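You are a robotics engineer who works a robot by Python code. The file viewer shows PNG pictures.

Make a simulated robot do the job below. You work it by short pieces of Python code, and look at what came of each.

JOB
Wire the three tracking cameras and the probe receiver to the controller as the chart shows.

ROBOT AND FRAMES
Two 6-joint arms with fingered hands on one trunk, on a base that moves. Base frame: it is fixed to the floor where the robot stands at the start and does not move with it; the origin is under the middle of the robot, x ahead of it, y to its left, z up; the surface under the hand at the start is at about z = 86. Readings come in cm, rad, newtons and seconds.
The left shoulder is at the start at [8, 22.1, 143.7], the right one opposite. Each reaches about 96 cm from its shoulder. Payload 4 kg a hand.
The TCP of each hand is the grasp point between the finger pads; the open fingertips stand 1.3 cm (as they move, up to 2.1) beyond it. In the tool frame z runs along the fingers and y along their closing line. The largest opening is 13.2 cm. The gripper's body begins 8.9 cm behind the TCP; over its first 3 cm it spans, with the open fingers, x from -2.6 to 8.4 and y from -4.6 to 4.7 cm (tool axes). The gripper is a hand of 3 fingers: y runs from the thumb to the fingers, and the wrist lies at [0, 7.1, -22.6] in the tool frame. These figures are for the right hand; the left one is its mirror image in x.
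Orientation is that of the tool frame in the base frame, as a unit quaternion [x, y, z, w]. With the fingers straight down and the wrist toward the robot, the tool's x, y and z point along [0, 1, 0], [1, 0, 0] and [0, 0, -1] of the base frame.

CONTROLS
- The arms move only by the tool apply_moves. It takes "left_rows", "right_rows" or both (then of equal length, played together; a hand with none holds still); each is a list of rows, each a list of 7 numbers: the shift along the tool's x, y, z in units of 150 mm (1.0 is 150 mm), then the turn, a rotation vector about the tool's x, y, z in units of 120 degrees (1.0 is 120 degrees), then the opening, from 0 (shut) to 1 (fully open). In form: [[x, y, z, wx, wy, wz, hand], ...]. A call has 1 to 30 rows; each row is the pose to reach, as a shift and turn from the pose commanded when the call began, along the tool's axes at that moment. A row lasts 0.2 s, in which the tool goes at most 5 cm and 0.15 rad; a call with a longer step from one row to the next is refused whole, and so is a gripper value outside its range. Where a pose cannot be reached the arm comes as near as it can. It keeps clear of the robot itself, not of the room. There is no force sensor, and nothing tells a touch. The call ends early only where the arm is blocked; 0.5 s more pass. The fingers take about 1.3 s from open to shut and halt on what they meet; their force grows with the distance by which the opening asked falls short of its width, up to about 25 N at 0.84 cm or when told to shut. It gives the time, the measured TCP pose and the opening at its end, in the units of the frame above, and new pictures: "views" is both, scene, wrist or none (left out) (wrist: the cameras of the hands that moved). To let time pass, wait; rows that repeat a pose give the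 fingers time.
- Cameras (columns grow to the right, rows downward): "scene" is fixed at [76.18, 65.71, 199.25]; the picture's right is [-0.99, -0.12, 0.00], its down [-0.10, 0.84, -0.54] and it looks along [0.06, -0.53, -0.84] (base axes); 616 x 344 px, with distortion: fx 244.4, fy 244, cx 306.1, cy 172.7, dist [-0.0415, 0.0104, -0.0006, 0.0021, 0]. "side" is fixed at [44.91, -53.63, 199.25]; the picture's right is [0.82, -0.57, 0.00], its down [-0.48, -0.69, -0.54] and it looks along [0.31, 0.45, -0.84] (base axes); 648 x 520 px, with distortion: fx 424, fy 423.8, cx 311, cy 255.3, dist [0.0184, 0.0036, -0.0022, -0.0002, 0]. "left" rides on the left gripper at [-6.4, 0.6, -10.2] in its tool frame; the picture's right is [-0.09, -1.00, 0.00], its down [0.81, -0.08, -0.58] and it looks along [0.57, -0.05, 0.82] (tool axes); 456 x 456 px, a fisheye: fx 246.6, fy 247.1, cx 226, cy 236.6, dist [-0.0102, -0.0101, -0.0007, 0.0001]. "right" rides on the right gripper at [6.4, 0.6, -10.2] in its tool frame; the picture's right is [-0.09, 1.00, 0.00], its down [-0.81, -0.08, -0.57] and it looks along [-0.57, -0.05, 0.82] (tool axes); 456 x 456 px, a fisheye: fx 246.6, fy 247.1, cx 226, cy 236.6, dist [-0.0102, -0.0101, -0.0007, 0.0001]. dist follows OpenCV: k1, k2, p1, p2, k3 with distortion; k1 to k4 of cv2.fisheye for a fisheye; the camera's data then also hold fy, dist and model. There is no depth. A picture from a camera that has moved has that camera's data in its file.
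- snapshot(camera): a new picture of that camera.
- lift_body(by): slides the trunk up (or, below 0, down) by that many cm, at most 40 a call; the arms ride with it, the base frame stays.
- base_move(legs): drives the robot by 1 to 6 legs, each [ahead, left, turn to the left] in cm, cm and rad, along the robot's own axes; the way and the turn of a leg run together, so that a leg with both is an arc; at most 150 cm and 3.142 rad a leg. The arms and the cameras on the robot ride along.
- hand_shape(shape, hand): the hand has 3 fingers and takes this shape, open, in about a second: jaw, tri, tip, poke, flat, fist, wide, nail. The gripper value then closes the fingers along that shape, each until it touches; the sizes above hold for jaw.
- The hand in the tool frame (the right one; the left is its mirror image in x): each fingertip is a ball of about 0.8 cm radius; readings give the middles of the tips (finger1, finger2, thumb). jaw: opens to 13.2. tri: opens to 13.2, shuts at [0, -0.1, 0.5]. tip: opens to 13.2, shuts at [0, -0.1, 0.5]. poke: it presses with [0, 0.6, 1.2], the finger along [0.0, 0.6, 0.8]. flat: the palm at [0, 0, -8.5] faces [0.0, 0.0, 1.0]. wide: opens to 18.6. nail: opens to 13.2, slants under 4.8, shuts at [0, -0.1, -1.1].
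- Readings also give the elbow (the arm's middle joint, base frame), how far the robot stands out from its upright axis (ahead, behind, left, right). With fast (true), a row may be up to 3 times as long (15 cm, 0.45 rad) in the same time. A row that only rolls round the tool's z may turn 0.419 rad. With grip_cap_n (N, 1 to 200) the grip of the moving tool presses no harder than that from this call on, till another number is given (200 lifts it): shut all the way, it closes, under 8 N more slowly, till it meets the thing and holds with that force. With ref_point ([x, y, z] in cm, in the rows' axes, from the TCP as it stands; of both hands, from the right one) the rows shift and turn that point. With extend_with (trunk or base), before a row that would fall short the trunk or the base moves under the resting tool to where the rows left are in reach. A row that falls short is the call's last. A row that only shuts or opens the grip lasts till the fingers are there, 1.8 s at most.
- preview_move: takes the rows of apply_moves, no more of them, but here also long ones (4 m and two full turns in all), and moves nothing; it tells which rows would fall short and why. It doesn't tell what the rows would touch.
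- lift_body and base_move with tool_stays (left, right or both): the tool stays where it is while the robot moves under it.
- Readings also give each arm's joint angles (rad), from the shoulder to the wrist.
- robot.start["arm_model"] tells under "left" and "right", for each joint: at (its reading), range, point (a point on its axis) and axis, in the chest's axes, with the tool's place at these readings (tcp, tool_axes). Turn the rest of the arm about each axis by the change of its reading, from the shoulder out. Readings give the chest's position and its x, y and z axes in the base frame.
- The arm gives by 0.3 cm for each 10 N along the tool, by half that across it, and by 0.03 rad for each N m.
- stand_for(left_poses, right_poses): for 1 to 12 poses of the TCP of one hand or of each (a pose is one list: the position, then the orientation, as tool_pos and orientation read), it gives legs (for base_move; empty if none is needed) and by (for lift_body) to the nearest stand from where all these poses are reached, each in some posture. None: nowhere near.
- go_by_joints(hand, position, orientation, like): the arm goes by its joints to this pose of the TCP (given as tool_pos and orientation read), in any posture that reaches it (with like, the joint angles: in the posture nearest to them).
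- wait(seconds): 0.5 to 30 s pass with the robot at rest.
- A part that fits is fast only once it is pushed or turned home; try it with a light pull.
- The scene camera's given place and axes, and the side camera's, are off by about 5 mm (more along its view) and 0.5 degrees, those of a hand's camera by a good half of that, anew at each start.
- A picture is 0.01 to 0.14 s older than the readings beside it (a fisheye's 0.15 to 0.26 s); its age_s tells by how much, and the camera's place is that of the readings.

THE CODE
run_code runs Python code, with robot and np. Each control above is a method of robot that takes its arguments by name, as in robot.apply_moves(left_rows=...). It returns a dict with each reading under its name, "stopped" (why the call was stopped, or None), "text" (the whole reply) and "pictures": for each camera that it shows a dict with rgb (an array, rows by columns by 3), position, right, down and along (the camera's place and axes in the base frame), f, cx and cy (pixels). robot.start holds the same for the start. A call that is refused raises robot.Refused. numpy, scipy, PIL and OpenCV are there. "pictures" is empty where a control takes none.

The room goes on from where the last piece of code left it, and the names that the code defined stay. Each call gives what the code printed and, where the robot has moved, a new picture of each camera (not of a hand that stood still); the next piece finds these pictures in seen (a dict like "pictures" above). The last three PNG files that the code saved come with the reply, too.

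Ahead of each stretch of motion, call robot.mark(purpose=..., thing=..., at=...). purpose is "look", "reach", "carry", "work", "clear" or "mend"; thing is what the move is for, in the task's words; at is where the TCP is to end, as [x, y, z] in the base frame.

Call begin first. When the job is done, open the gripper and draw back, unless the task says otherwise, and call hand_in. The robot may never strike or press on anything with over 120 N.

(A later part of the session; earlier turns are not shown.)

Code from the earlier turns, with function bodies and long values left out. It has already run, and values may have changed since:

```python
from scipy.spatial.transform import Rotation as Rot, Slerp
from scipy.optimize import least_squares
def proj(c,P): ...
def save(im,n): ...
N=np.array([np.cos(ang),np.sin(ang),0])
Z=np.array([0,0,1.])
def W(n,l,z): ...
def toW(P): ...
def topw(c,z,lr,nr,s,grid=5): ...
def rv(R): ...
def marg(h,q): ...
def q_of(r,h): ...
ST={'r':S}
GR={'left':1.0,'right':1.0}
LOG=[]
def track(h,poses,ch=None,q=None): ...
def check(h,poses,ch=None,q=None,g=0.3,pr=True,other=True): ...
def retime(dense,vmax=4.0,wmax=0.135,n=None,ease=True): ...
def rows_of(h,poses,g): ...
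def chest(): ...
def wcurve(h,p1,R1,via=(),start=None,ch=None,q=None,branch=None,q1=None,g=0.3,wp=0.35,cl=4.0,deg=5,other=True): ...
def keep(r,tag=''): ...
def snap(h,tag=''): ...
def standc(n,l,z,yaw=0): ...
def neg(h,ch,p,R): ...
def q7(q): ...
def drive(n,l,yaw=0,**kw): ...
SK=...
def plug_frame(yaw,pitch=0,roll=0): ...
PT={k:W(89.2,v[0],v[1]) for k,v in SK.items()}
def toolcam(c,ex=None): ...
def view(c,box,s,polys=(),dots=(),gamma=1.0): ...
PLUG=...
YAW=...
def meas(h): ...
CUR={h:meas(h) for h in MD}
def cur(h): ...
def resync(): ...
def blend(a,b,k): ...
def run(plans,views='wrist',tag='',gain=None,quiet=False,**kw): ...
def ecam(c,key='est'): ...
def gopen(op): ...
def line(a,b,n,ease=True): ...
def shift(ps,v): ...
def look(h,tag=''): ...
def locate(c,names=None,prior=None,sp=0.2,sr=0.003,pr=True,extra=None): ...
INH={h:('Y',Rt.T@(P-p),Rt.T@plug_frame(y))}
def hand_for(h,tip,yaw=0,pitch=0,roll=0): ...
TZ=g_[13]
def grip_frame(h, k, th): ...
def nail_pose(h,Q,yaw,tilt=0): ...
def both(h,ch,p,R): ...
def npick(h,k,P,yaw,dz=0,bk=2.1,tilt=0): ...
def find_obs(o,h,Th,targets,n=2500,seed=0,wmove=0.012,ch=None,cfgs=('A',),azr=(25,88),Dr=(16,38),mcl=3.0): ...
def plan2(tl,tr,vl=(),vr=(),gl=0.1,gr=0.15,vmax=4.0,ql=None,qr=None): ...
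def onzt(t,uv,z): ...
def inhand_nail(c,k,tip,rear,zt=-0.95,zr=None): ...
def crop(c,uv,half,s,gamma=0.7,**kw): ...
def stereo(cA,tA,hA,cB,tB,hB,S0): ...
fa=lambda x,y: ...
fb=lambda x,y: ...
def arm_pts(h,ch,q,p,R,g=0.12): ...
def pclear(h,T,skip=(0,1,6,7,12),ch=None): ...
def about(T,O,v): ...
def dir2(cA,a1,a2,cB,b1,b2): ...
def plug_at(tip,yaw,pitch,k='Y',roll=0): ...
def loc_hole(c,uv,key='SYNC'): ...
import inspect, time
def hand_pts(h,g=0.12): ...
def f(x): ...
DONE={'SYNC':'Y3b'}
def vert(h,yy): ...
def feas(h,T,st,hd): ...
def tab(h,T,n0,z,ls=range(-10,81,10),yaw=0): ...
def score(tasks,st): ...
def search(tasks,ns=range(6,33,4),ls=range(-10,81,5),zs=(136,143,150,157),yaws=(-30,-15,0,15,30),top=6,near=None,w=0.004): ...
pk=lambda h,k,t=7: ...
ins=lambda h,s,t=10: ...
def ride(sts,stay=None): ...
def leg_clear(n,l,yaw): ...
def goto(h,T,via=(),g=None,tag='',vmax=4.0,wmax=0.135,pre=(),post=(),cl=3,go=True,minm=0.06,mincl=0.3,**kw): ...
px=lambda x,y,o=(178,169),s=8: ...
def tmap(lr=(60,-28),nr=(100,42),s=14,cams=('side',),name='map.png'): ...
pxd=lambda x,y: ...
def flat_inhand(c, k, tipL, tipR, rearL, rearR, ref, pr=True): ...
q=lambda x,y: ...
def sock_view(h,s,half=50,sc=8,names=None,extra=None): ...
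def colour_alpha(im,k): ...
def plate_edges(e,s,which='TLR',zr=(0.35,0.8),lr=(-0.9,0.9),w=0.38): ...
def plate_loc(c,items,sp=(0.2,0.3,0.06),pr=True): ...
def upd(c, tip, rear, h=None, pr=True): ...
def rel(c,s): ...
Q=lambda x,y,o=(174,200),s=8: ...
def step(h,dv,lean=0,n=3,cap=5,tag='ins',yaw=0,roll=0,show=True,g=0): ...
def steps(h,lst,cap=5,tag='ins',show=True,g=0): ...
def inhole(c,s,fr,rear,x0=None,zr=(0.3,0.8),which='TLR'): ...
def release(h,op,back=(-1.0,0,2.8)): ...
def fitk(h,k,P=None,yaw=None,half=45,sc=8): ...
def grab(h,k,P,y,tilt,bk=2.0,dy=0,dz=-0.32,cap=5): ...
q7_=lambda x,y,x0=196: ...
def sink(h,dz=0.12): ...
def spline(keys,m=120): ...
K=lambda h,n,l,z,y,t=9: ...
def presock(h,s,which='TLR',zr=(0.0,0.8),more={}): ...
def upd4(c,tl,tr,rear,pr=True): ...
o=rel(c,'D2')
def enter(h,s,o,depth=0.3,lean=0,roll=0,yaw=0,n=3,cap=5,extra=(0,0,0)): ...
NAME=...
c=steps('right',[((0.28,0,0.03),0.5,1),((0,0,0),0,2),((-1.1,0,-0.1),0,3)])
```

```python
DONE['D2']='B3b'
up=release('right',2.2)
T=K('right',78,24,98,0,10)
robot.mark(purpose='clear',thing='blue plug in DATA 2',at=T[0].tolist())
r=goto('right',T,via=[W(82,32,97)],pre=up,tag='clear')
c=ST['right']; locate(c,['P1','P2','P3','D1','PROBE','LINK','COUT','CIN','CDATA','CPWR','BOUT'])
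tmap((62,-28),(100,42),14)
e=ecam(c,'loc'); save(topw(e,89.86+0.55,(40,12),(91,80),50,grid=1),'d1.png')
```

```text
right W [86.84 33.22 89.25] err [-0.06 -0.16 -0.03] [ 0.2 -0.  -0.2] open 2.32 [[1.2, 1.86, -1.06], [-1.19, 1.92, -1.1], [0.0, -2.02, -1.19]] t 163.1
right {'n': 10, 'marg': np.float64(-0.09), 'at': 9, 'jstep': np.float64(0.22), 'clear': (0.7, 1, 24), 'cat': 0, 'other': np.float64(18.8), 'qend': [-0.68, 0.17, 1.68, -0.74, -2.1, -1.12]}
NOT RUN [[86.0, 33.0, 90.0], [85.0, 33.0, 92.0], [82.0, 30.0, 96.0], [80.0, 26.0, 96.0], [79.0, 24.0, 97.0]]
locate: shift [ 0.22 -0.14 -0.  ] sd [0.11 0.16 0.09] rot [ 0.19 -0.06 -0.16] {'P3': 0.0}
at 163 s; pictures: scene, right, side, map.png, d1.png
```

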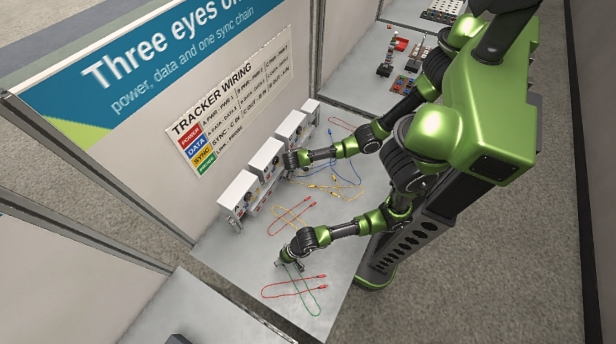

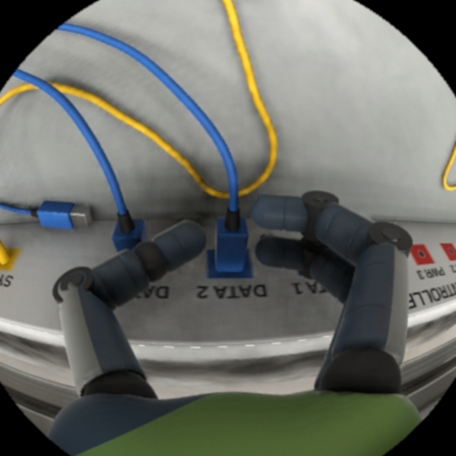

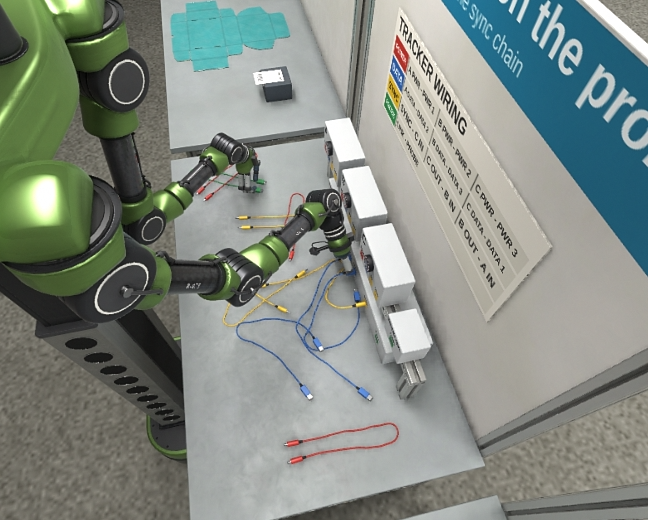

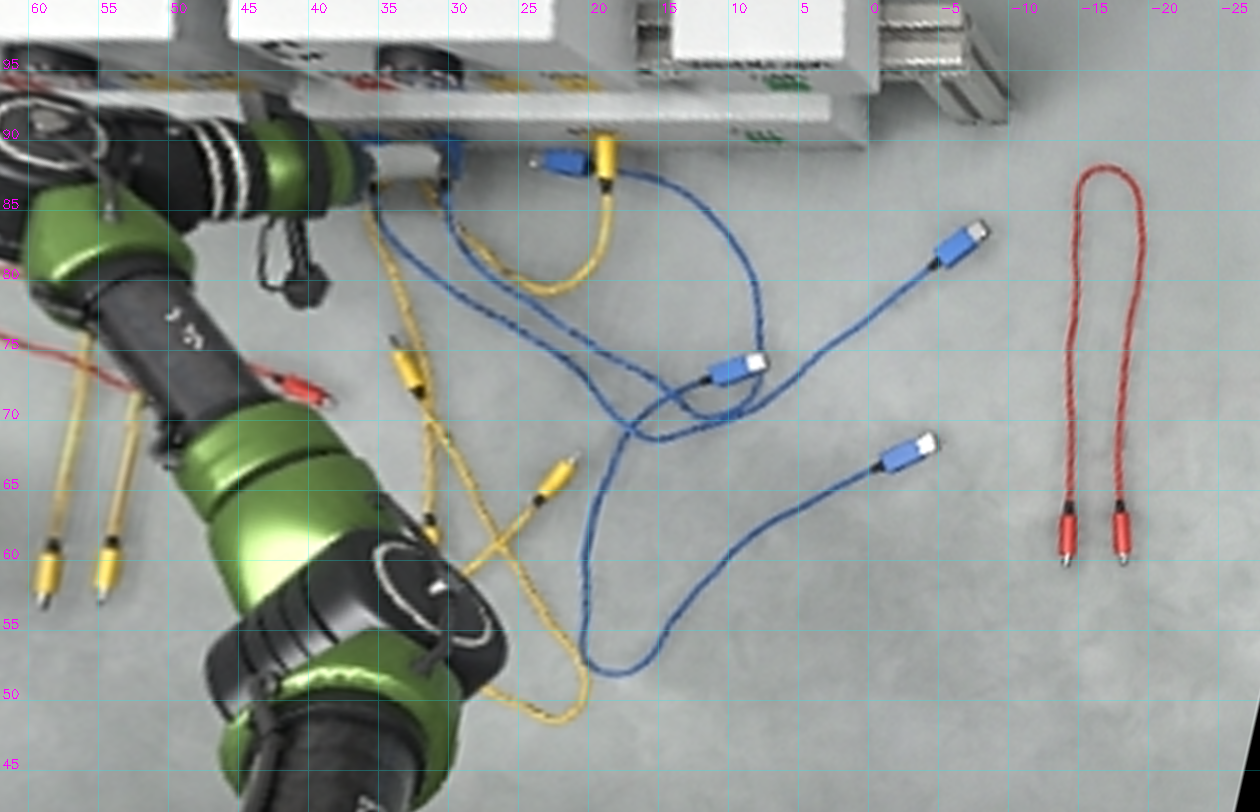

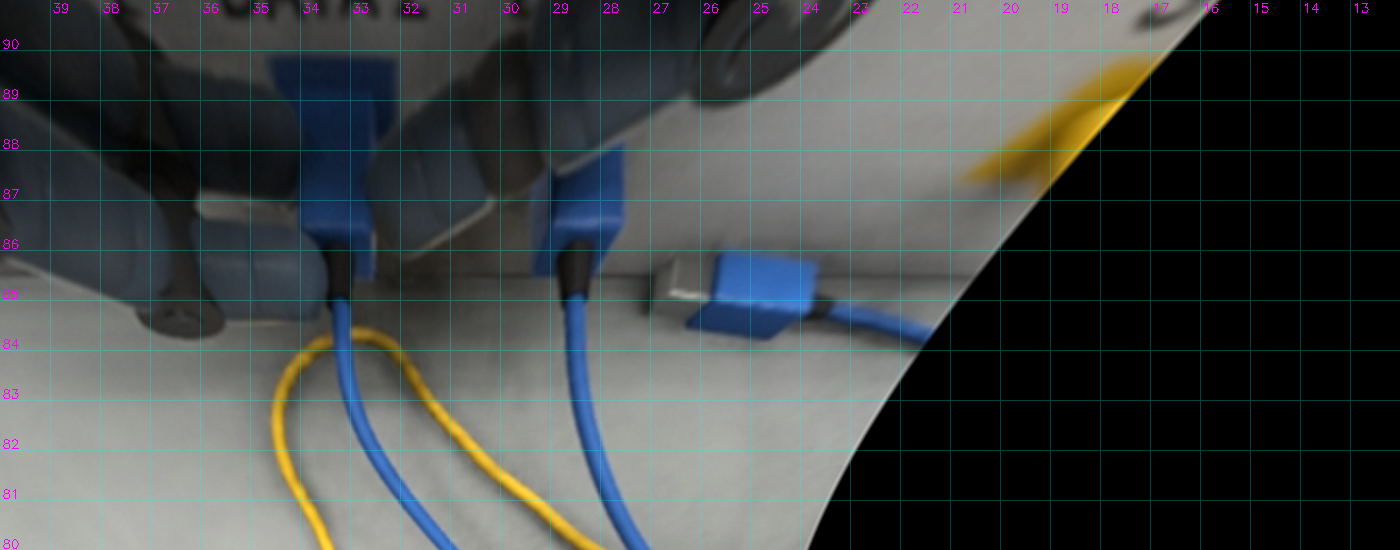

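```python
def setp(k,n,l,y): PT[k]=W(n,l,TZ+PLUG[k[0]]['t']/2); YAW[k]=y
setp('B2b',67.3,-2.3,-62); setp('B2a',73.3,9.8,-72); setp('B3a',82.3,-6.2,-53); setp('Y2a',73.7,32.9,27); setp('Y2b',66,22.4,-45); setp('Y3a',61,31.4,182)
ZS=(143,150,157); NS=range(18,35,2); here=(31.7,25.4,150,0)
print('B2b+D1 right'); _=search([('right',pk('right','B2b',9),None),('right',ins('right','D1'),None)],ns=NS,ls=range(20,62,2),zs=ZS,near=(30,55,157,0),w=0.002,top=3)
print('+ left R2,P2'); _=search([('right',pk('right','B2b',9),None),('right',ins('right','D1'),None),('left',pk('left','R2b',9),(-3.1,0)),('left',ins('left','P2'),None)],ns=NS,ls=range(20,62,2),zs=ZS,near=here,w=0.0005,top=3)
print('left R2,P2'); _=search([('left',pk('left','R2b',9),(-3.1,0)),('left',ins('left','P2'),None)],ns=NS,ls=range(20,62,2),zs=ZS,near=here,w=0.0005,top=3)
print('right R2,P3'); _=search([('right',pk('right','R2b',9),None),('right',ins('right','P3'),None)],ns=NS,ls=range(20,62,2),zs=ZS,near=here,w=0.0005,top=3)
print('right R1,P1'); _=search([('right',pk('right','R1b',9),None),('right',ins('right','P1'),None)],ns=NS,ls=range(20,62,2),zs=ZS,near=here,w=0.0005,top=3)
print('right all'); _=search([('right',pk('right','B2b',9),None),('right',ins('right','D1'),None),('right',pk('right','R1b',9),None),('right',ins('right','P1'),None)],ns=NS,ls=range(20,62,2),zs=ZS,near=here,w=0.0005,top=3)
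```

```text
B2b+D1 right
0.35 (30, 54, 157, 0) [0.5  0.53]
0.35 (30, 56, 157, 0) [0.53 0.56]
0.35 (28, 54, 157, 0) [0.49 0.52]
+ left R2,P2
0.34 (34, 46, 157, 0) [0.39 0.41 0.42 0.41]
0.34 (32, 48, 157, 0) [0.41 0.45 0.42 0.43]
0.34 (30, 48, 157, 0) [0.4  0.49 0.35 0.41]
left R2,P2
0.34 (34, 46, 157, 0) [0.42 0.41]
0.34 (32, 48, 157, 0) [0.42 0.43]
0.34 (30, 48, 157, 0) [0.35 0.41]
right R2,P3
0.26 (32, 30, 157, 30) [0.27 0.28]
0.26 (34, 28, 157, 30) [0.31 0.27]
0.23 (32, 32, 157, 30) [0.24 0.26]
right R1,P1
0.33 (30, 52, 157, 15) [0.85 0.36]
0.33 (24, 50, 157, 30) [0.8  0.39]
0.33 (26, 48, 157, 30) [0.85 0.35]
right all
0.33 (30, 52, 157, 15) [0.54 0.48 0.85 0.36]
0.33 (24, 50, 157, 30) [0.54 0.52 0.8  0.39]
0.33 (26, 48, 157, 30) [0.54 0.48 0.85 0.35]
at 163 s; pictures: none, as the robot has not moved
```

```python
tasks=[('right',pk('right','B2b',9),None),('right',ins('right','D1'),None),('right',pk('right','R1b',9),None),('right',ins('right','P1'),None),('right',ins('right','P1',7),None),('left',pk('left','R2b',9),(-3.1,0)),('left',ins('left','P2'),None)]
o_=search(tasks,ns=range(24,36,1),ls=range(40,60,1),zs=(157.5,),yaws=(0,5,10,15,20),top=4)
st=o_[0][1]
TR=K('right',77,20,98,-8,2); print(both('right',chest(),*TR)); TL=shift(cur('left'),W(-1,-2,10))
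for u in (0,0.5,1):
    c1=standc(*(np.array([31.7,25.4,157.5,0])*(1-u)+np.array(st)*u)); print(both('right',c1,*TR),both('left',c1,*TL))
```

```text
0.32 (35, 53, 157.5, 5) [0.55 0.46 0.68 0.35 0.32 0.63 0.36]
0.32 (35, 50, 157.5, 10) [0.54 0.42 0.71 0.32 0.32 0.5  0.33]
0.31 (35, 54, 157.5, 5) [0.56 0.48 0.69 0.35 0.34 0.66 0.31]
0.31 (35, 56, 157.5, 0) [0.57 0.51 0.66 0.36 0.31 0.75 0.37]
-
- 0.3n
0.1p/0.1n 0.3p/0.4n
0.4p/0.4n 0.4p/0.4n
at 163 s; pictures: none, as the robot has not moved
```

```python
st=(32,55.5,157.5,0); print(score(tasks,st),leg_clear(32,55.5,0))
TR=K('right',79,22,97,18,6); TL=shift(cur('left'),W(1,-6,9))
ok=True
for s_ in ((31.7,25.4,150,0),(32,40,150,0),(32,55.5,150,0),st):
    c1=standc(*s_); qr,ql=neg('right',c1,*TR),neg('left',c1,*TL); A,ra=arm_pts('right',c1,qr,*TR,0.2); B,rb=arm_pts('left',c1,ql,*TL,0.2)
    print(round(marg('right',qr),2),round(marg('left',ql),2),(np.linalg.norm(A[:,None]-B,axis=2)-ra[:,None]-rb).min().round(1)); ok&=min(marg('right',qr),marg('left',ql))>0.1
b=up+retime(wcurve('right',*TR,via=[W(82,32,96)],start=up[-1],q1=neg('right',chest(),*TR),g=0.17,cl=3,other=False),3.5); a=line(cur('left'),TL,len(b))
d1=check('left',a,other=False); d2=check('right',b,other=False); ok&=d2['marg']>0.08
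if ok:
    robot.mark(purpose='clear',thing='blue plug in DATA 2',at=TR[0].tolist())
    r=run({'left':(a,None),'right':(b,None)},views='none')
    robot.mark(purpose='reach',thing='blue data plug',at=PT['B2b'].tolist())
    r=drive(32,55.5,0,tool_stays='both'); r=keep(robot.lift_body(by=157.5-r['chest position'][2],tool_stays='both')); resync(); print(toW(cur('right')[0]),toW(cur('left')[0]),toW(chest()[0]),r['time_s'])
    c=look('right'); locate(c,['P1','P2','P3','D1','PROBE','LINK','COUT','CIN','CDATA','CPWR','BOUT']); c=look('left'); locate(c,[x for x in SK if x not in DONE])
```

```text
(np.float64(0.03402937761169661), array([0.54, 0.54, 0.73, 0.13, 0.03, 0.65, 0.2 ])) 1.5
0.11 0.31 21.7
0.3 0.24 22.3
0.56 0.15 18.3
0.74 0.32 18.2
left {'n': 9, 'marg': np.float64(0.26), 'at': 0, 'jstep': np.float64(0.05), 'clear': (3.3, 8, 6), 'cat': 0, 'other': None, 'qend': [0.57, -0.39, 2.26, -0.23, -1.19, -2.57]}
right {'n': 9, 'marg': np.float64(0.11), 'at': 8, 'jstep': np.float64(0.16), 'clear': (0.7, 1, 24), 'cat': 0, 'other': None, 'qend': [-0.62, 0.13, 1.71, -0.74, -1.9, -1.44]}
left W [65.79 64.2  97.41] err [-0.04 -0.06 -0.03] [-0.  -0.   0.1] open 2.47 [[-1.2, 2.02, -1.11], [1.23, 2.08, -1.03], [-0.01, -2.22, -1.17]] t 165.4
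right W [79.08 21.95 96.11] err [-0.03 -0.09  0.2 ] [-0.1 -0.1  0.2] open 2.32 [[1.2, 1.86, -1.06], [-1.19, 1.92, -1.1], [0.0, -2.02, -1.19]] t 165.4
base W [31.49 26.43  0.  ] 0.16 166.5
[79.04860759 21.97641095 95.98      ] [65.79381087 64.11016184 97.33      ] [ 32.26800543  26.28189416 151.21      ] 167.5
locate: shift [-0.09 -0.11  0.16] sd [0.05 0.09 0.05] rot [-0.06 -0.04  0.03] {'P1': 0.0, 'P2': 0.0, 'PROBE': 0.1}
locate: shift [0.03 0.04 0.05] sd [0.08 0.06 0.07] rot [ 0.1  -0.06  0.04] {'P1': 0.3, 'P2': 0.2, 'P3': 0.2, 'D1': 0.1, 'ADATA': 0.2, 'AIN': 0.2, 'AOUT': 0.3, 'BPWR': 0.1}
at 167 s; pictures: scene, right, left, side
```

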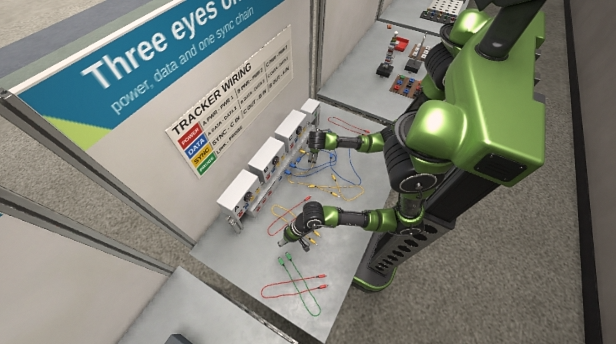

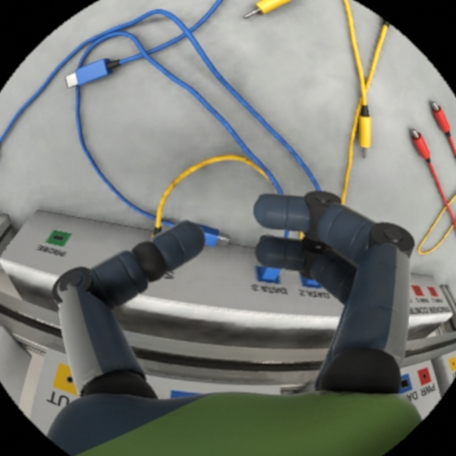

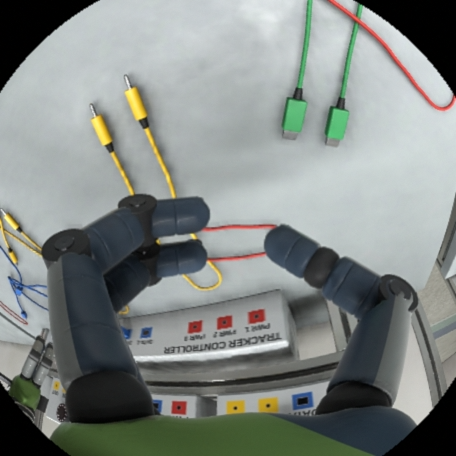

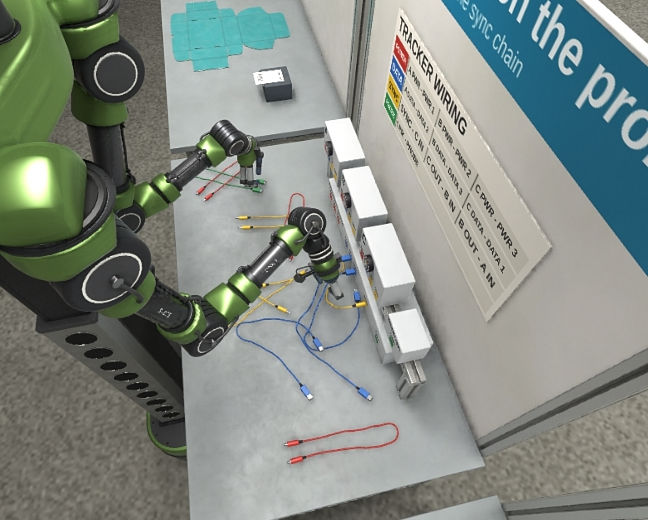

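```python
print(r['text'][-700:]); print(r['stopped']); print(q_of(ST['r'],'left'),q_of(ST['r'],'right'),toW(np.array(r['left_elbow'])),toW(np.array(r['right_elbow'])))
```

```text
.0, 2.211, -0.272, -1.134, -2.491]
left_elbow: [43.49, 28.21, 115.89]
left hand out of reach, approached as far as the arm can: row 1
right_tool_pos: [81.47, -9.71, 95.98]
right_orientation: [0.036, 0.998, -0.004, 0.053]
right_opening: 2.32
right_shape: nail
right_fingertips: [[1.2, 1.86, -1.06], [-1.19, 1.92, -1.1], [0.0, -2.02, -1.19]]
right_joint angles: [-0.595, 0.106, 0.0, 1.684, -0.73, -1.838, -1.433]
right_elbow: [46.15, -9.47, 114.79]
trunk travel left (down, up): [-76.9, 7.1]
robot x, y, heading: [39.18, 12.49, -0.387]
stands out: [50.3, 29.0, 45.3, 31.9]
chest position: [39.39, 12.23, 151.59]
chest axes: [[0.9267, -0.3757, -0.0011], [0.3757, 0.9267, -0.0007], [0.0013, 0.0002, 1.0]]
None
[ 0.51  -0.415  2.211 -0.272 -1.134 -2.491] [-0.595  0.106  1.684 -0.73  -1.838 -1.433] [ 29.50816976  42.6198559  115.89      ] [ 46.28678967   8.77704405 114.79      ]
at 167 s; pictures: none, as the robot has not moved
```

```python
ride([(32,40,151,0),(32,55,151,0),(32,55,157.5,0)],'right')
r=drive(32,55,0,tool_stays='right'); print([l for l in r['text'].split('\n') if 'reach' in l])
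r=keep(robot.lift_body(by=157.7-r['chest position'][2],tool_stays='right')); print([l for l in r['text'].split('\n') if 'reach' in l]); resync(); print(toW(cur('right')[0]),toW(cur('left')[0]),toW(chest()[0]),r['time_s'])
c=look('right'); locate(c,['P1','P2','P3','D1','PROBE','LINK','COUT','CIN','CDATA','CPWR','BOUT']); c=look('left'); locate(c,[x for x in SK if x not in DONE])
```

```text
(32, 40, 151, 0) L (np.float64(0.35), [66.7, 77.7, 96.8]) (10.7, 8, 6) R (np.float64(0.33), [79.0, 22.0, 96.0]) (5.5, 4, 24) between 25.8
(32, 55, 151, 0) L (np.float64(0.35), [66.7, 92.7, 96.8]) (10.7, 8, 6) R (np.float64(0.58), [79.0, 22.0, 96.0]) (5.5, 4, 24) between 26.0
(32, 55, 157.5, 0) L (np.float64(0.35), [66.7, 92.7, 103.3]) (17.2, 8, 6) R (np.float64(0.74), [79.0, 22.0, 96.0]) (5.5, 4, 24) between 25.8
base W [32.06 54.92  0.  ] 0.27 173.7
[]
[]
[79.230155   21.82396247 95.97      ] [ 66.4038621   92.41515676 103.52      ] [ 32.81890411  54.75814707 157.28      ] 175.3
locate: shift [-0.18 -0.13  0.08] sd [0.05 0.09 0.05] rot [-0.09 -0.03  0.02] {'P1': 0.0, 'P2': 0.0, 'PROBE': 0.1}
locate: shift [-0.02 -0.03  0.03] sd [0.16 0.15 0.11] rot [-0.    0.02 -0.01] {'APWR': 0.0}
at 175 s; pictures: scene, left, side
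```

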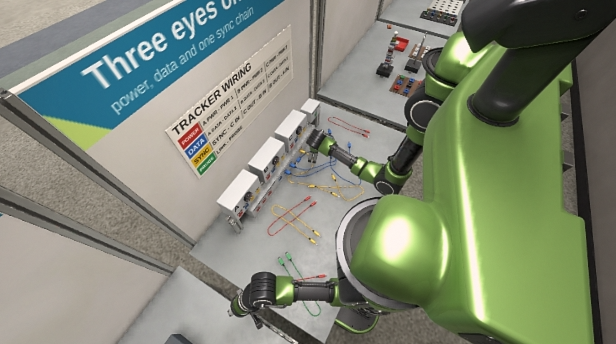

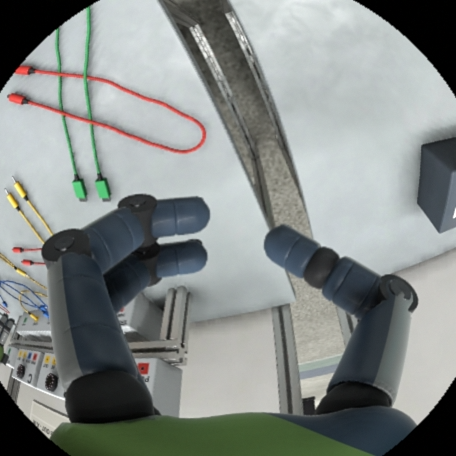

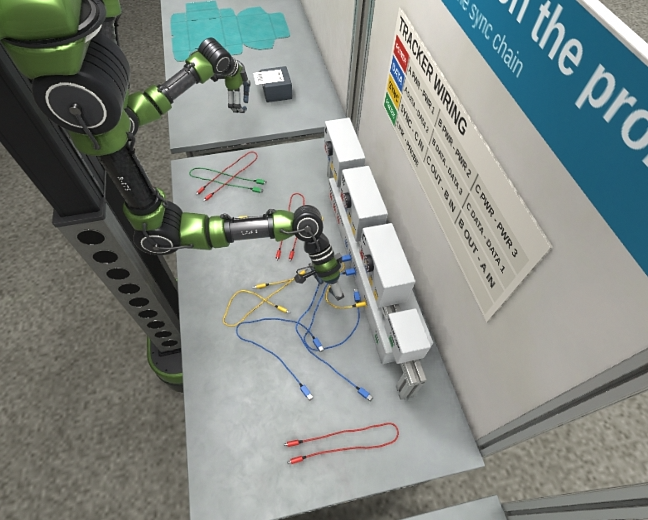

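```python
OFF=W(-0.08,-0.08,0)
def pregrasp(h,k,via=(),tilt=9,op=2.3,pre=(),dz=2.5,dy=3,**kw):
    T=shift(npick(h,k[0],PT[k],YAW[k],dz,2.0,tilt),-OFF); T=about(T,T[0],Z*dy*(1 if h=='right' else -1))
    robot.mark(purpose='reach',thing={'B':'blue data plug','R':'red power plug','Y':'yellow sync plug','G':'green probe plug'}[k[0]],at=T[0].tolist())
    r=goto(h,T,via=via,g=gopen(op),tag='pre'+k,pre=pre,**kw)
    if isinstance(r,dict) and not r['bad']: return fitk(h,k)
    return None,None
P,y=pregrasp('right','B2b',via=[W(72,8,97)],tilt=10)
```

```text
right {'n': 13, 'marg': np.float64(0.51), 'at': 10, 'jstep': np.float64(0.09), 'clear': (2.3, 8, 0), 'cat': 12, 'other': np.float64(25.9), 'qend': [0.73, 0.12, 1.27, -0.72, -1.5, -1.11]}
right W [67.   -1.59 88.5 ] err [-0.17  0.22  0.04] [-0.3 -0.   0.2] open 2.41 [[1.2, 1.86, -1.06], [-1.19, 1.92, -1.1], [0.02, -2.09, -1.19]] t 179.1
plug moved by [0.15 0.06] yaw -65.8 rms 0.209 1192
crop origin 187 164 scale 8
at 179 s; pictures: scene, right, side, d1.png
```

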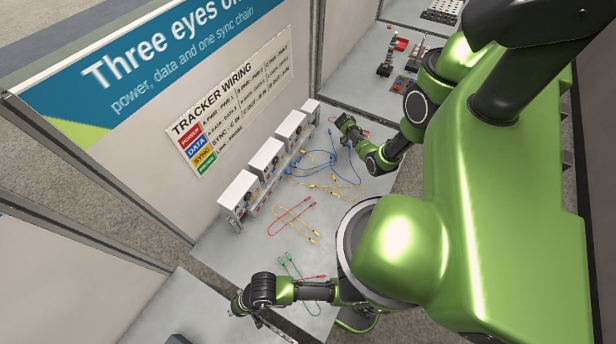

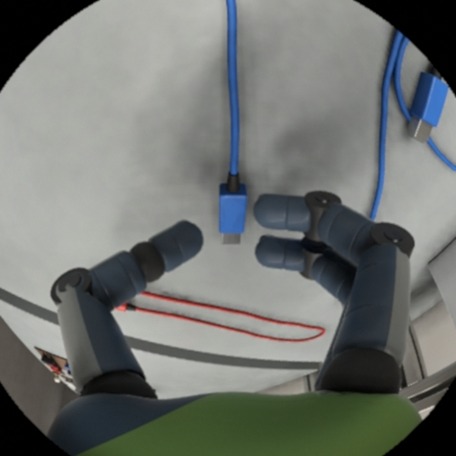

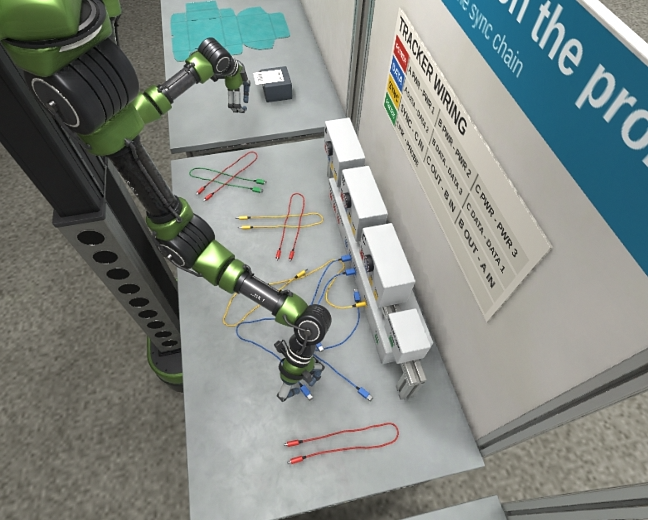

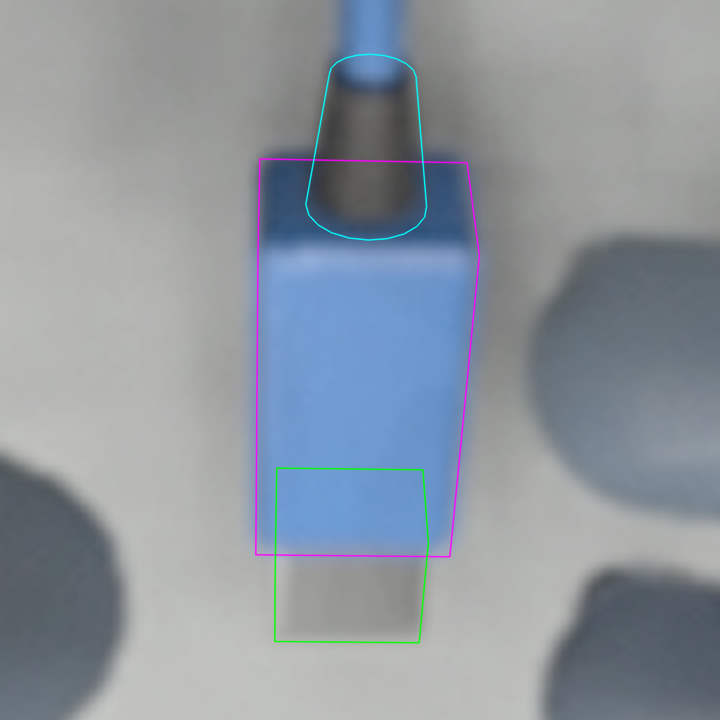

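```python
cg=grab('right','B2b',P-plug_frame(y)[:,0]*0.05,y,10,dy=3)
```

```text
0.51
right W [67.26 -1.55 86.04] err [-0.06  0.14  0.2 ] [ 0.  -0.3  0. ] open 2.41 [[1.2, 1.86, -1.06], [-1.19, 1.92, -1.1], [0.02, -2.09, -1.19]] t 180.0
right W [67.25 -1.56 86.02] err [-0.07  0.14  0.18] [ 0.  -0.4 -0.1] open 0.94 [[1.16, 1.01, -1.1], [-1.17, 1.29, -1.14], [0.06, -1.44, -1.15]] t 181.2
at 181 s; pictures: scene, right, side, d1.png
```

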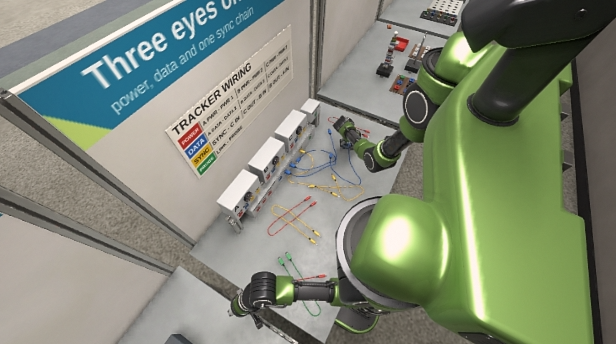

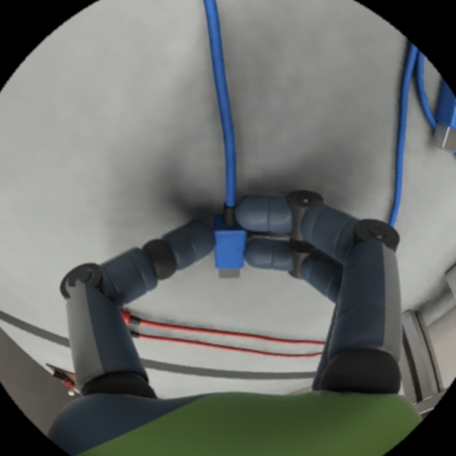

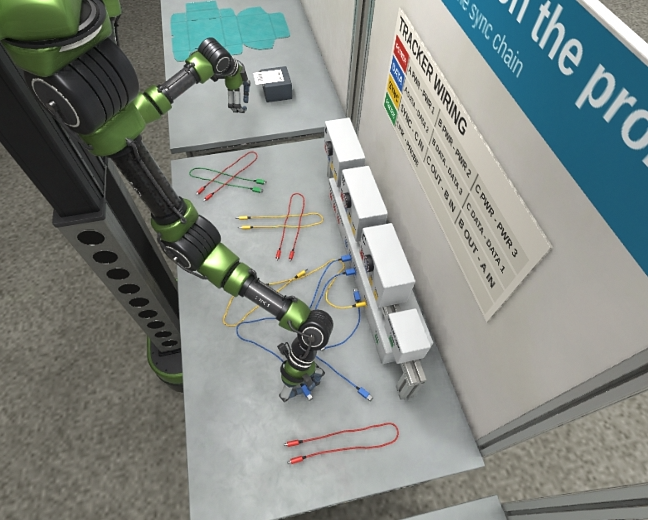

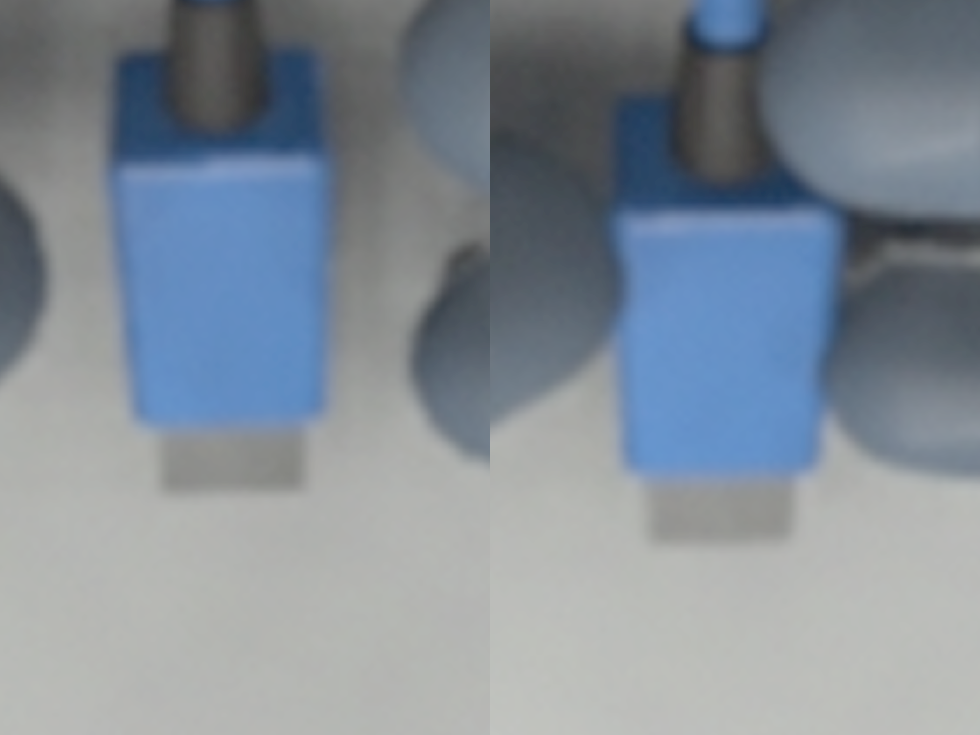

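```python
cd=[x for x in LOG if x['name']=='right' and x.get('tag')=='down'][-1]
_=flat_inhand(cd,'B',q7_(161,491),q7_(306,490),q7_(112,165),q7_(329,158),cd)
_=flat_inhand(cg,'B',q7_(648,543),q7_(795,540),q7_(616,215),q7_(841,212),cg)
def flat_pnp(c,k,pts,pr=True):
    # pts: tipL,tipR,frontL,frontR,rearL,rearR (top edges, picture left first), rear-bottom left corner
    d=PLUG[k]; t=toolcam(c); a=d['Lb']/2; sg=-1
    F=np.array([[a+d['pin'],sg*s*d['pw']/2,d['pt']/2] for s in(1,-1)]+[[x,sg*s*(d['w']/2+0.01),d['t']/2-0.03] for x in(a,-a) for s in(1,-1)]+[[-a,sg*(d['w']/2-0.02),-d['t']/2+0.06]])
    _,P0,R0=INH[c['name']]
    f=lambda x:(P0+x[:3],R0@Rot.from_euler('ZYX',[x[3],-x[4],x[5]],degrees=True).as_matrix())
    o=least_squares(lambda x:np.r_[((proj(t,F@f(x)[1].T+f(x)[0])-pts)/0.3).ravel(),x/[.3,.3,.3,6,4,4]],np.zeros(6))
    P,R=f(o.x); print('pnp shift',o.x.round(2),'rms',np.sqrt(np.mean(o.fun[:14]**2)).round(2)*0.3,'mid',P.round(2),'tip',(P+R[:,0]*(a+d['pin'])).round(2)); return k,P,R
PLUG['B'].update(pw=1.15,w=1.45)
INH['right']=flat_inhand(cd,'B',q7_(161,491),q7_(306,490),q7_(112,165),q7_(329,158),cd,pr=False); print(INH['right'][1].round(2))
_=flat_pnp(cd,'B',np.array([q7_(*u) for u in((161,491),(306,490),(135,428),(328,423),(112,165),(329,158),(116,55))]))
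I2=flat_pnp(cg,'B',np.array([q7_(*u) for u in((648,543),(795,540),(625,477),(822,473),(616,215),(841,212),(617,97))]))
```

```text
len 3.49 tipw 1.11 w 1.34 skew 2.6 0.3 tip in tool [-2.54 -0.2  -0.21] dir [-0.983 -0.061  0.175]
len 3.71 tipw 1.17 w 1.42 skew -0.6 -0.2 tip in tool [-3.18 -0.27 -0.11] dir [-0.98  -0.097  0.175]
[-0.15 -0.05 -0.63]
pnp shift [-0.46 -0.03  0.41 -0.01 -1.54  1.25] rms 0.49499999999999994 mid [-0.61 -0.08 -0.22] tip [-2.99 -0.23  0.27]
pnp shift [-0.56  0.02 -0.05 -2.03 -1.26  0.16] rms 0.48 mid [-0.71 -0.03 -0.68] tip [-3.08 -0.26 -0.21]
at 181 s; pictures: none, as the robot has not moved
```

```python
def run(plans,views='wrist',tag='',gain=None,quiet=False,**kw):
    n=len(next(iter(plans.values()))[0]); G={h:np.broadcast_to(GR[h] if g is None else g,n) for h,(ps,g) in plans.items()}
    k=int(np.ceil(n/30)); cuts=np.linspace(0,n,k+1).round().astype(int); far={h:np.linalg.norm(ps[-1][0]-cur(h)[0])>6 for h,(ps,g) in plans.items()}; bad=False
    for a,b in zip(cuts,cuts[1:]):
        args={h+'_rows':rows_of(h,ps[a:b],G[h][a:b]) for h,(ps,g) in plans.items()}
        r=keep(robot.apply_moves(**args,views='none',**kw),tag)
        for h,(ps,g) in plans.items(): GR[h]=float(G[h][b-1]); CUR[h]=ps[b-1]
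        odd=[l for l in r['text'].split('\n') if any(w in l for w in('reach','blocked','short','backed'))]
        if r['stopped'] or odd: print('!!',odd); bad=True; break
    if views!='none':
        time.sleep(0.35)
        for h in plans: snap(h,tag)
    for h,(ps,g) in plans.items():
        m=meas(h); print(h,'W',toW(m[0]).round(2),'err',toW(m[0]-ps[-1][0]).round(2),np.degrees(toW(rv(m[1]@ps[-1][1].T))).round(1),'open',r[h+'_opening'],r[h+'_fingertips'] if GR[h]==0 else '','t',r['time_s'])
        CUR[h]=m if bad else blend(ps[-1],m,(0.5 if far[h] else 0) if gain is None else gain)
        if views!='none': ST[h]['est']=CUR[h]; ST[h]['meas']=m
    r['bad']=bad; return r
print([k_ for k_ in robot.snapshot(camera='right')][:8])
INH['right']=I2
def carry(h,s,mid,pitch=0.5,roll=0,gap=0.9,vmax=3.2,go=True,lift=True,other=None,appr=(-3.5,0,1.0),minm=0.07):
    S=PT[s]; Tp=hand_for(h,S-gap*N-OFF,0,pitch,roll); T0=cur(h); pre=[shift(T0,Z*0.8*i) for i in (1,2,3)] if lift else []
    ps=pre+retime(spline([pre[-1] if lift else T0]+list(mid)+[shift(Tp,W(*appr)),Tp]),vmax,0.11); d=check(h,ps,g=0.1); print('at face',pclear(h,shift(Tp,gap*N)),'lean %.1f'%np.degrees(np.arcsin(Tp[1][:,2]@N)))
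    if not(go and d and d['marg']>minm and d['clear'][0]>0.1 and d['other']>1.5 and d['jstep']<0.4):
        if d: print('NOT RUN',[(toW(p[0]).round(0).tolist(),float(round(marg(h,q),2))) for p,q in zip(ps[::2],track(h,ps)[::2])])
        return False
    robot.mark(purpose='carry',thing={'B':'blue data plug','R':'red power plug','Y':'yellow sync plug','G':'green probe plug'}[INH[h][0]]+' to '+NAME[s],at=Tp[0].tolist())
    r=run({h:(ps,0)},tag='pre'+s,grip_cap_n=5); return not r['bad']
if carry('right','D1',[K('right',68,2,96,-55),K('right',72,20,100,-25),K('right',77,35,96,0)],pitch=-2): c=presock('right','D1')
```

```text
['stopped', 'text', 'taken', 'pictures']
right {'n': 23, 'marg': np.float64(0.25), 'at': 12, 'jstep': np.float64(0.13), 'clear': (0.5, 8, 0), 'cat': 0, 'other': np.float64(24.9), 'qend': [-0.29, 0.15, 1.25, -0.72, -1.45, -1.21]}
at face (0.5, 1, 24, np.float64(0.57)) lean 9.3
right W [85.33 38.4  89.35] err [-0.07 -0.05  0.19] [ 0.  -0.2  0.1] open 0.93 [[1.16, 1.01, -1.1], [-1.17, 1.29, -1.14], [0.08, -1.28, -1.22]] t 186.7
loc-cmd [ 0.06 -0.01  0.07] loc-meas [ 0.1   0.01 -0.03] res {'T': -0.0, 'L': 0.0, 'R': 0.0}
tip-socket [-0.79  0.05  0.17] yaw 0.1 pitch -1.9 roll 0.0 lean 9.4
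at 187 s; pictures: scene, right, side, d1.png
```

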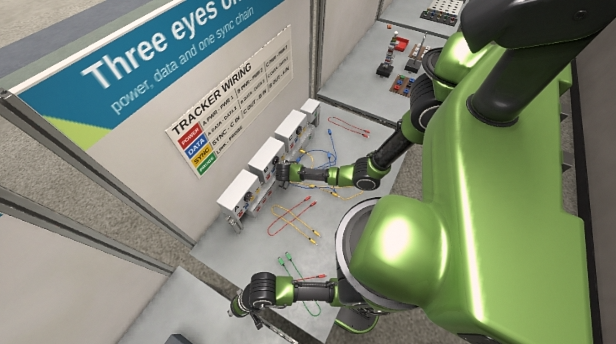

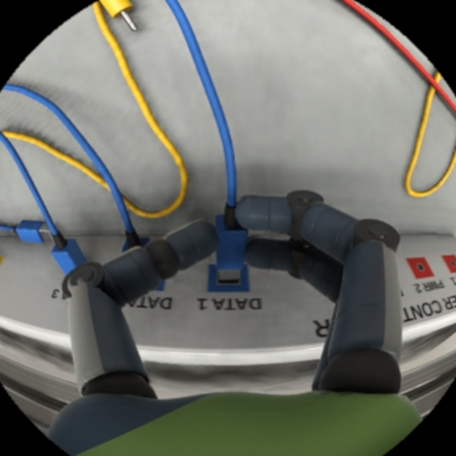

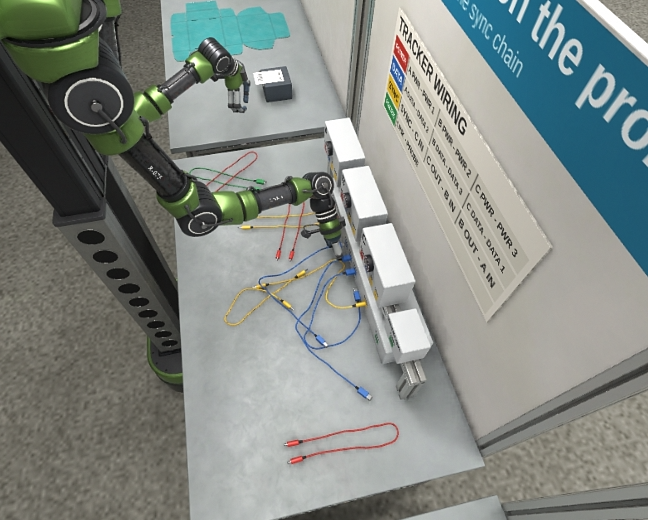

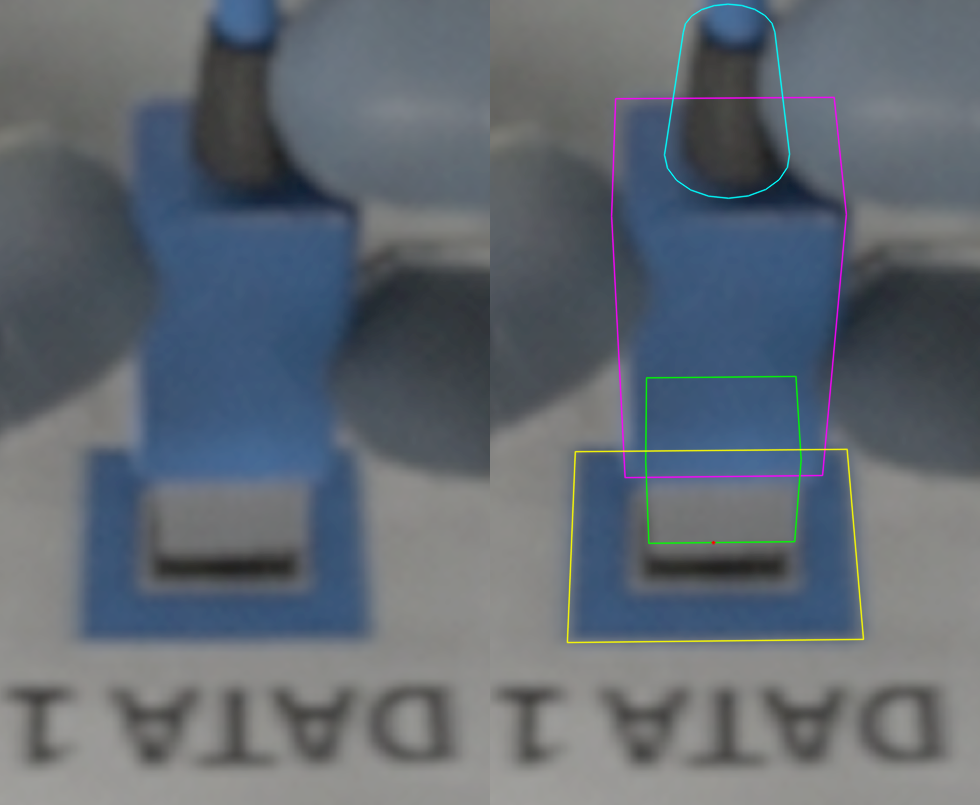

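```python
ro=upd4(c,q7_(162,556),q7_(308,555),q7_(244,213)); o=rel(c,'D1')
c=enter('right','D1',o+[0.03,0,-0.03],0.45)
```

```text
in hand: fwd 0.05 left 0.03 yaw -0.1 pitch 1.9
roll by edge 0.2
tip-socket [-0.74  0.08  0.27] yaw -0.0 pitch 0.0 roll 0.0 lean 9.4
clear (0.3, 1, 24, np.float64(0.57))
right W [86.19 38.27 88.94] err [-0.34 -0.07 -0.08] [-0.2  0.   0. ] open 0.93 [[1.16, 1.01, -1.1], [-1.17, 1.29, -1.14], [0.08, -1.28, -1.22]] t 187.9
at 188 s; pictures: scene, right, side, d1.png
```

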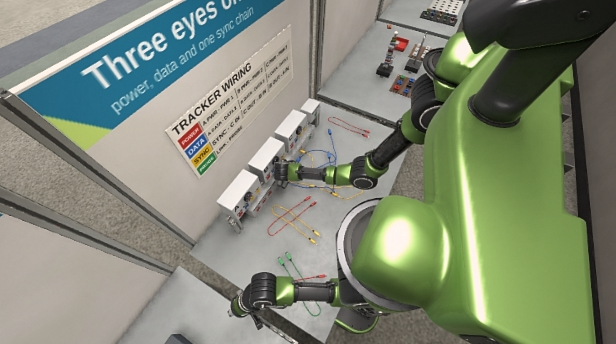

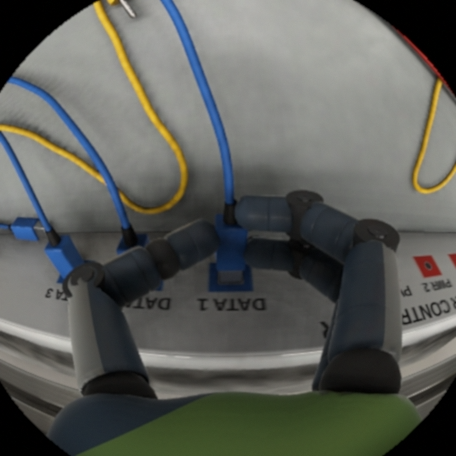

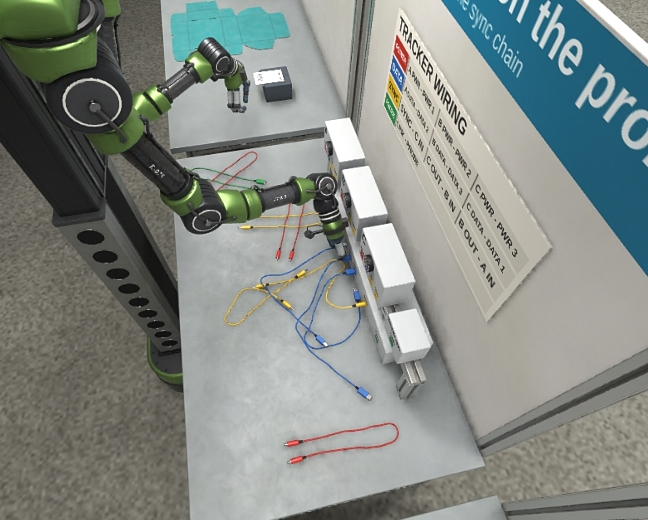

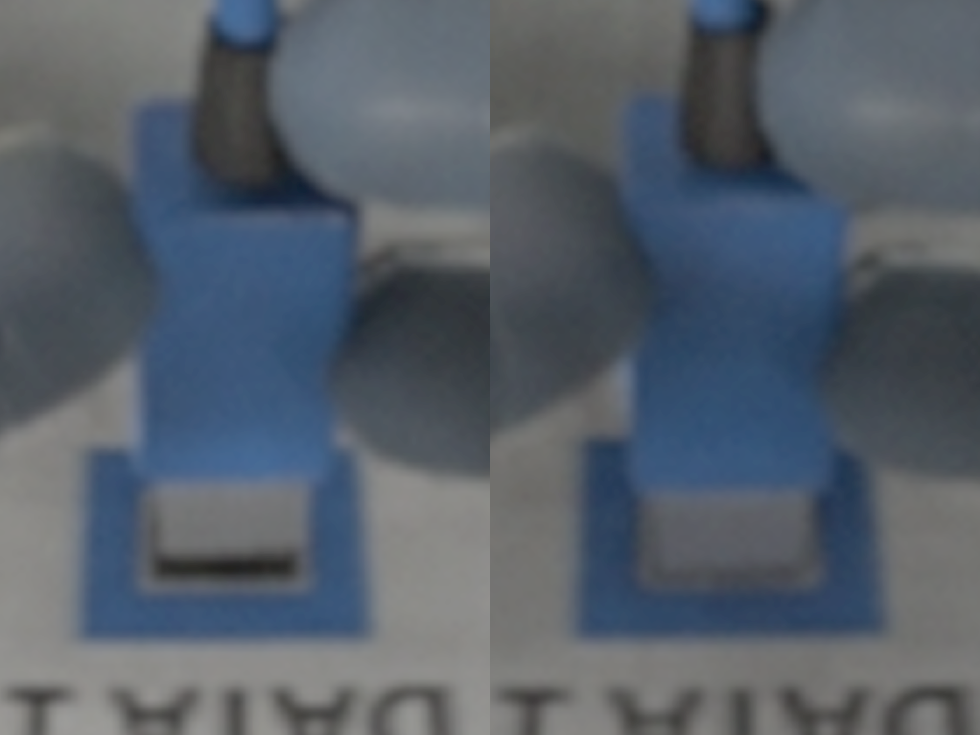

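```python
x=inhole(c,'D1',(728,492),(738,203))
up_=2.9*np.sin(np.radians(x[2]))
c=steps('right',[((0.0,0,up_+0.03),0,2),((0.55,0,0.05),0.8,2)])
```

```text
loc-cmd [-0.44 -0.04 -0.08] loc-meas [-0.11  0.03 -0.01] res {'T': 0.01, 'L': 0.01, 'R': 0.01}
gap 1.08 yaw -0.0 pitch 4.2 res [ 0.5  0.  -0.1 -0. ] mid in tool [-0.86  0.01 -0.62] was [-0.77 -0.   -0.69]
clear (-0.1, 1, 24, np.float64(0.58))
right W [86.64 38.3  89.15] err [-0.45 -0.05 -0.16] [-0.2  0.3  0. ] open 0.94 [[1.24, 1.09, -1.15], [-1.19, 1.34, -1.07], [0.08, -1.28, -1.22]] t 189.1
at 189 s; pictures: scene, right, side, d1.png
```

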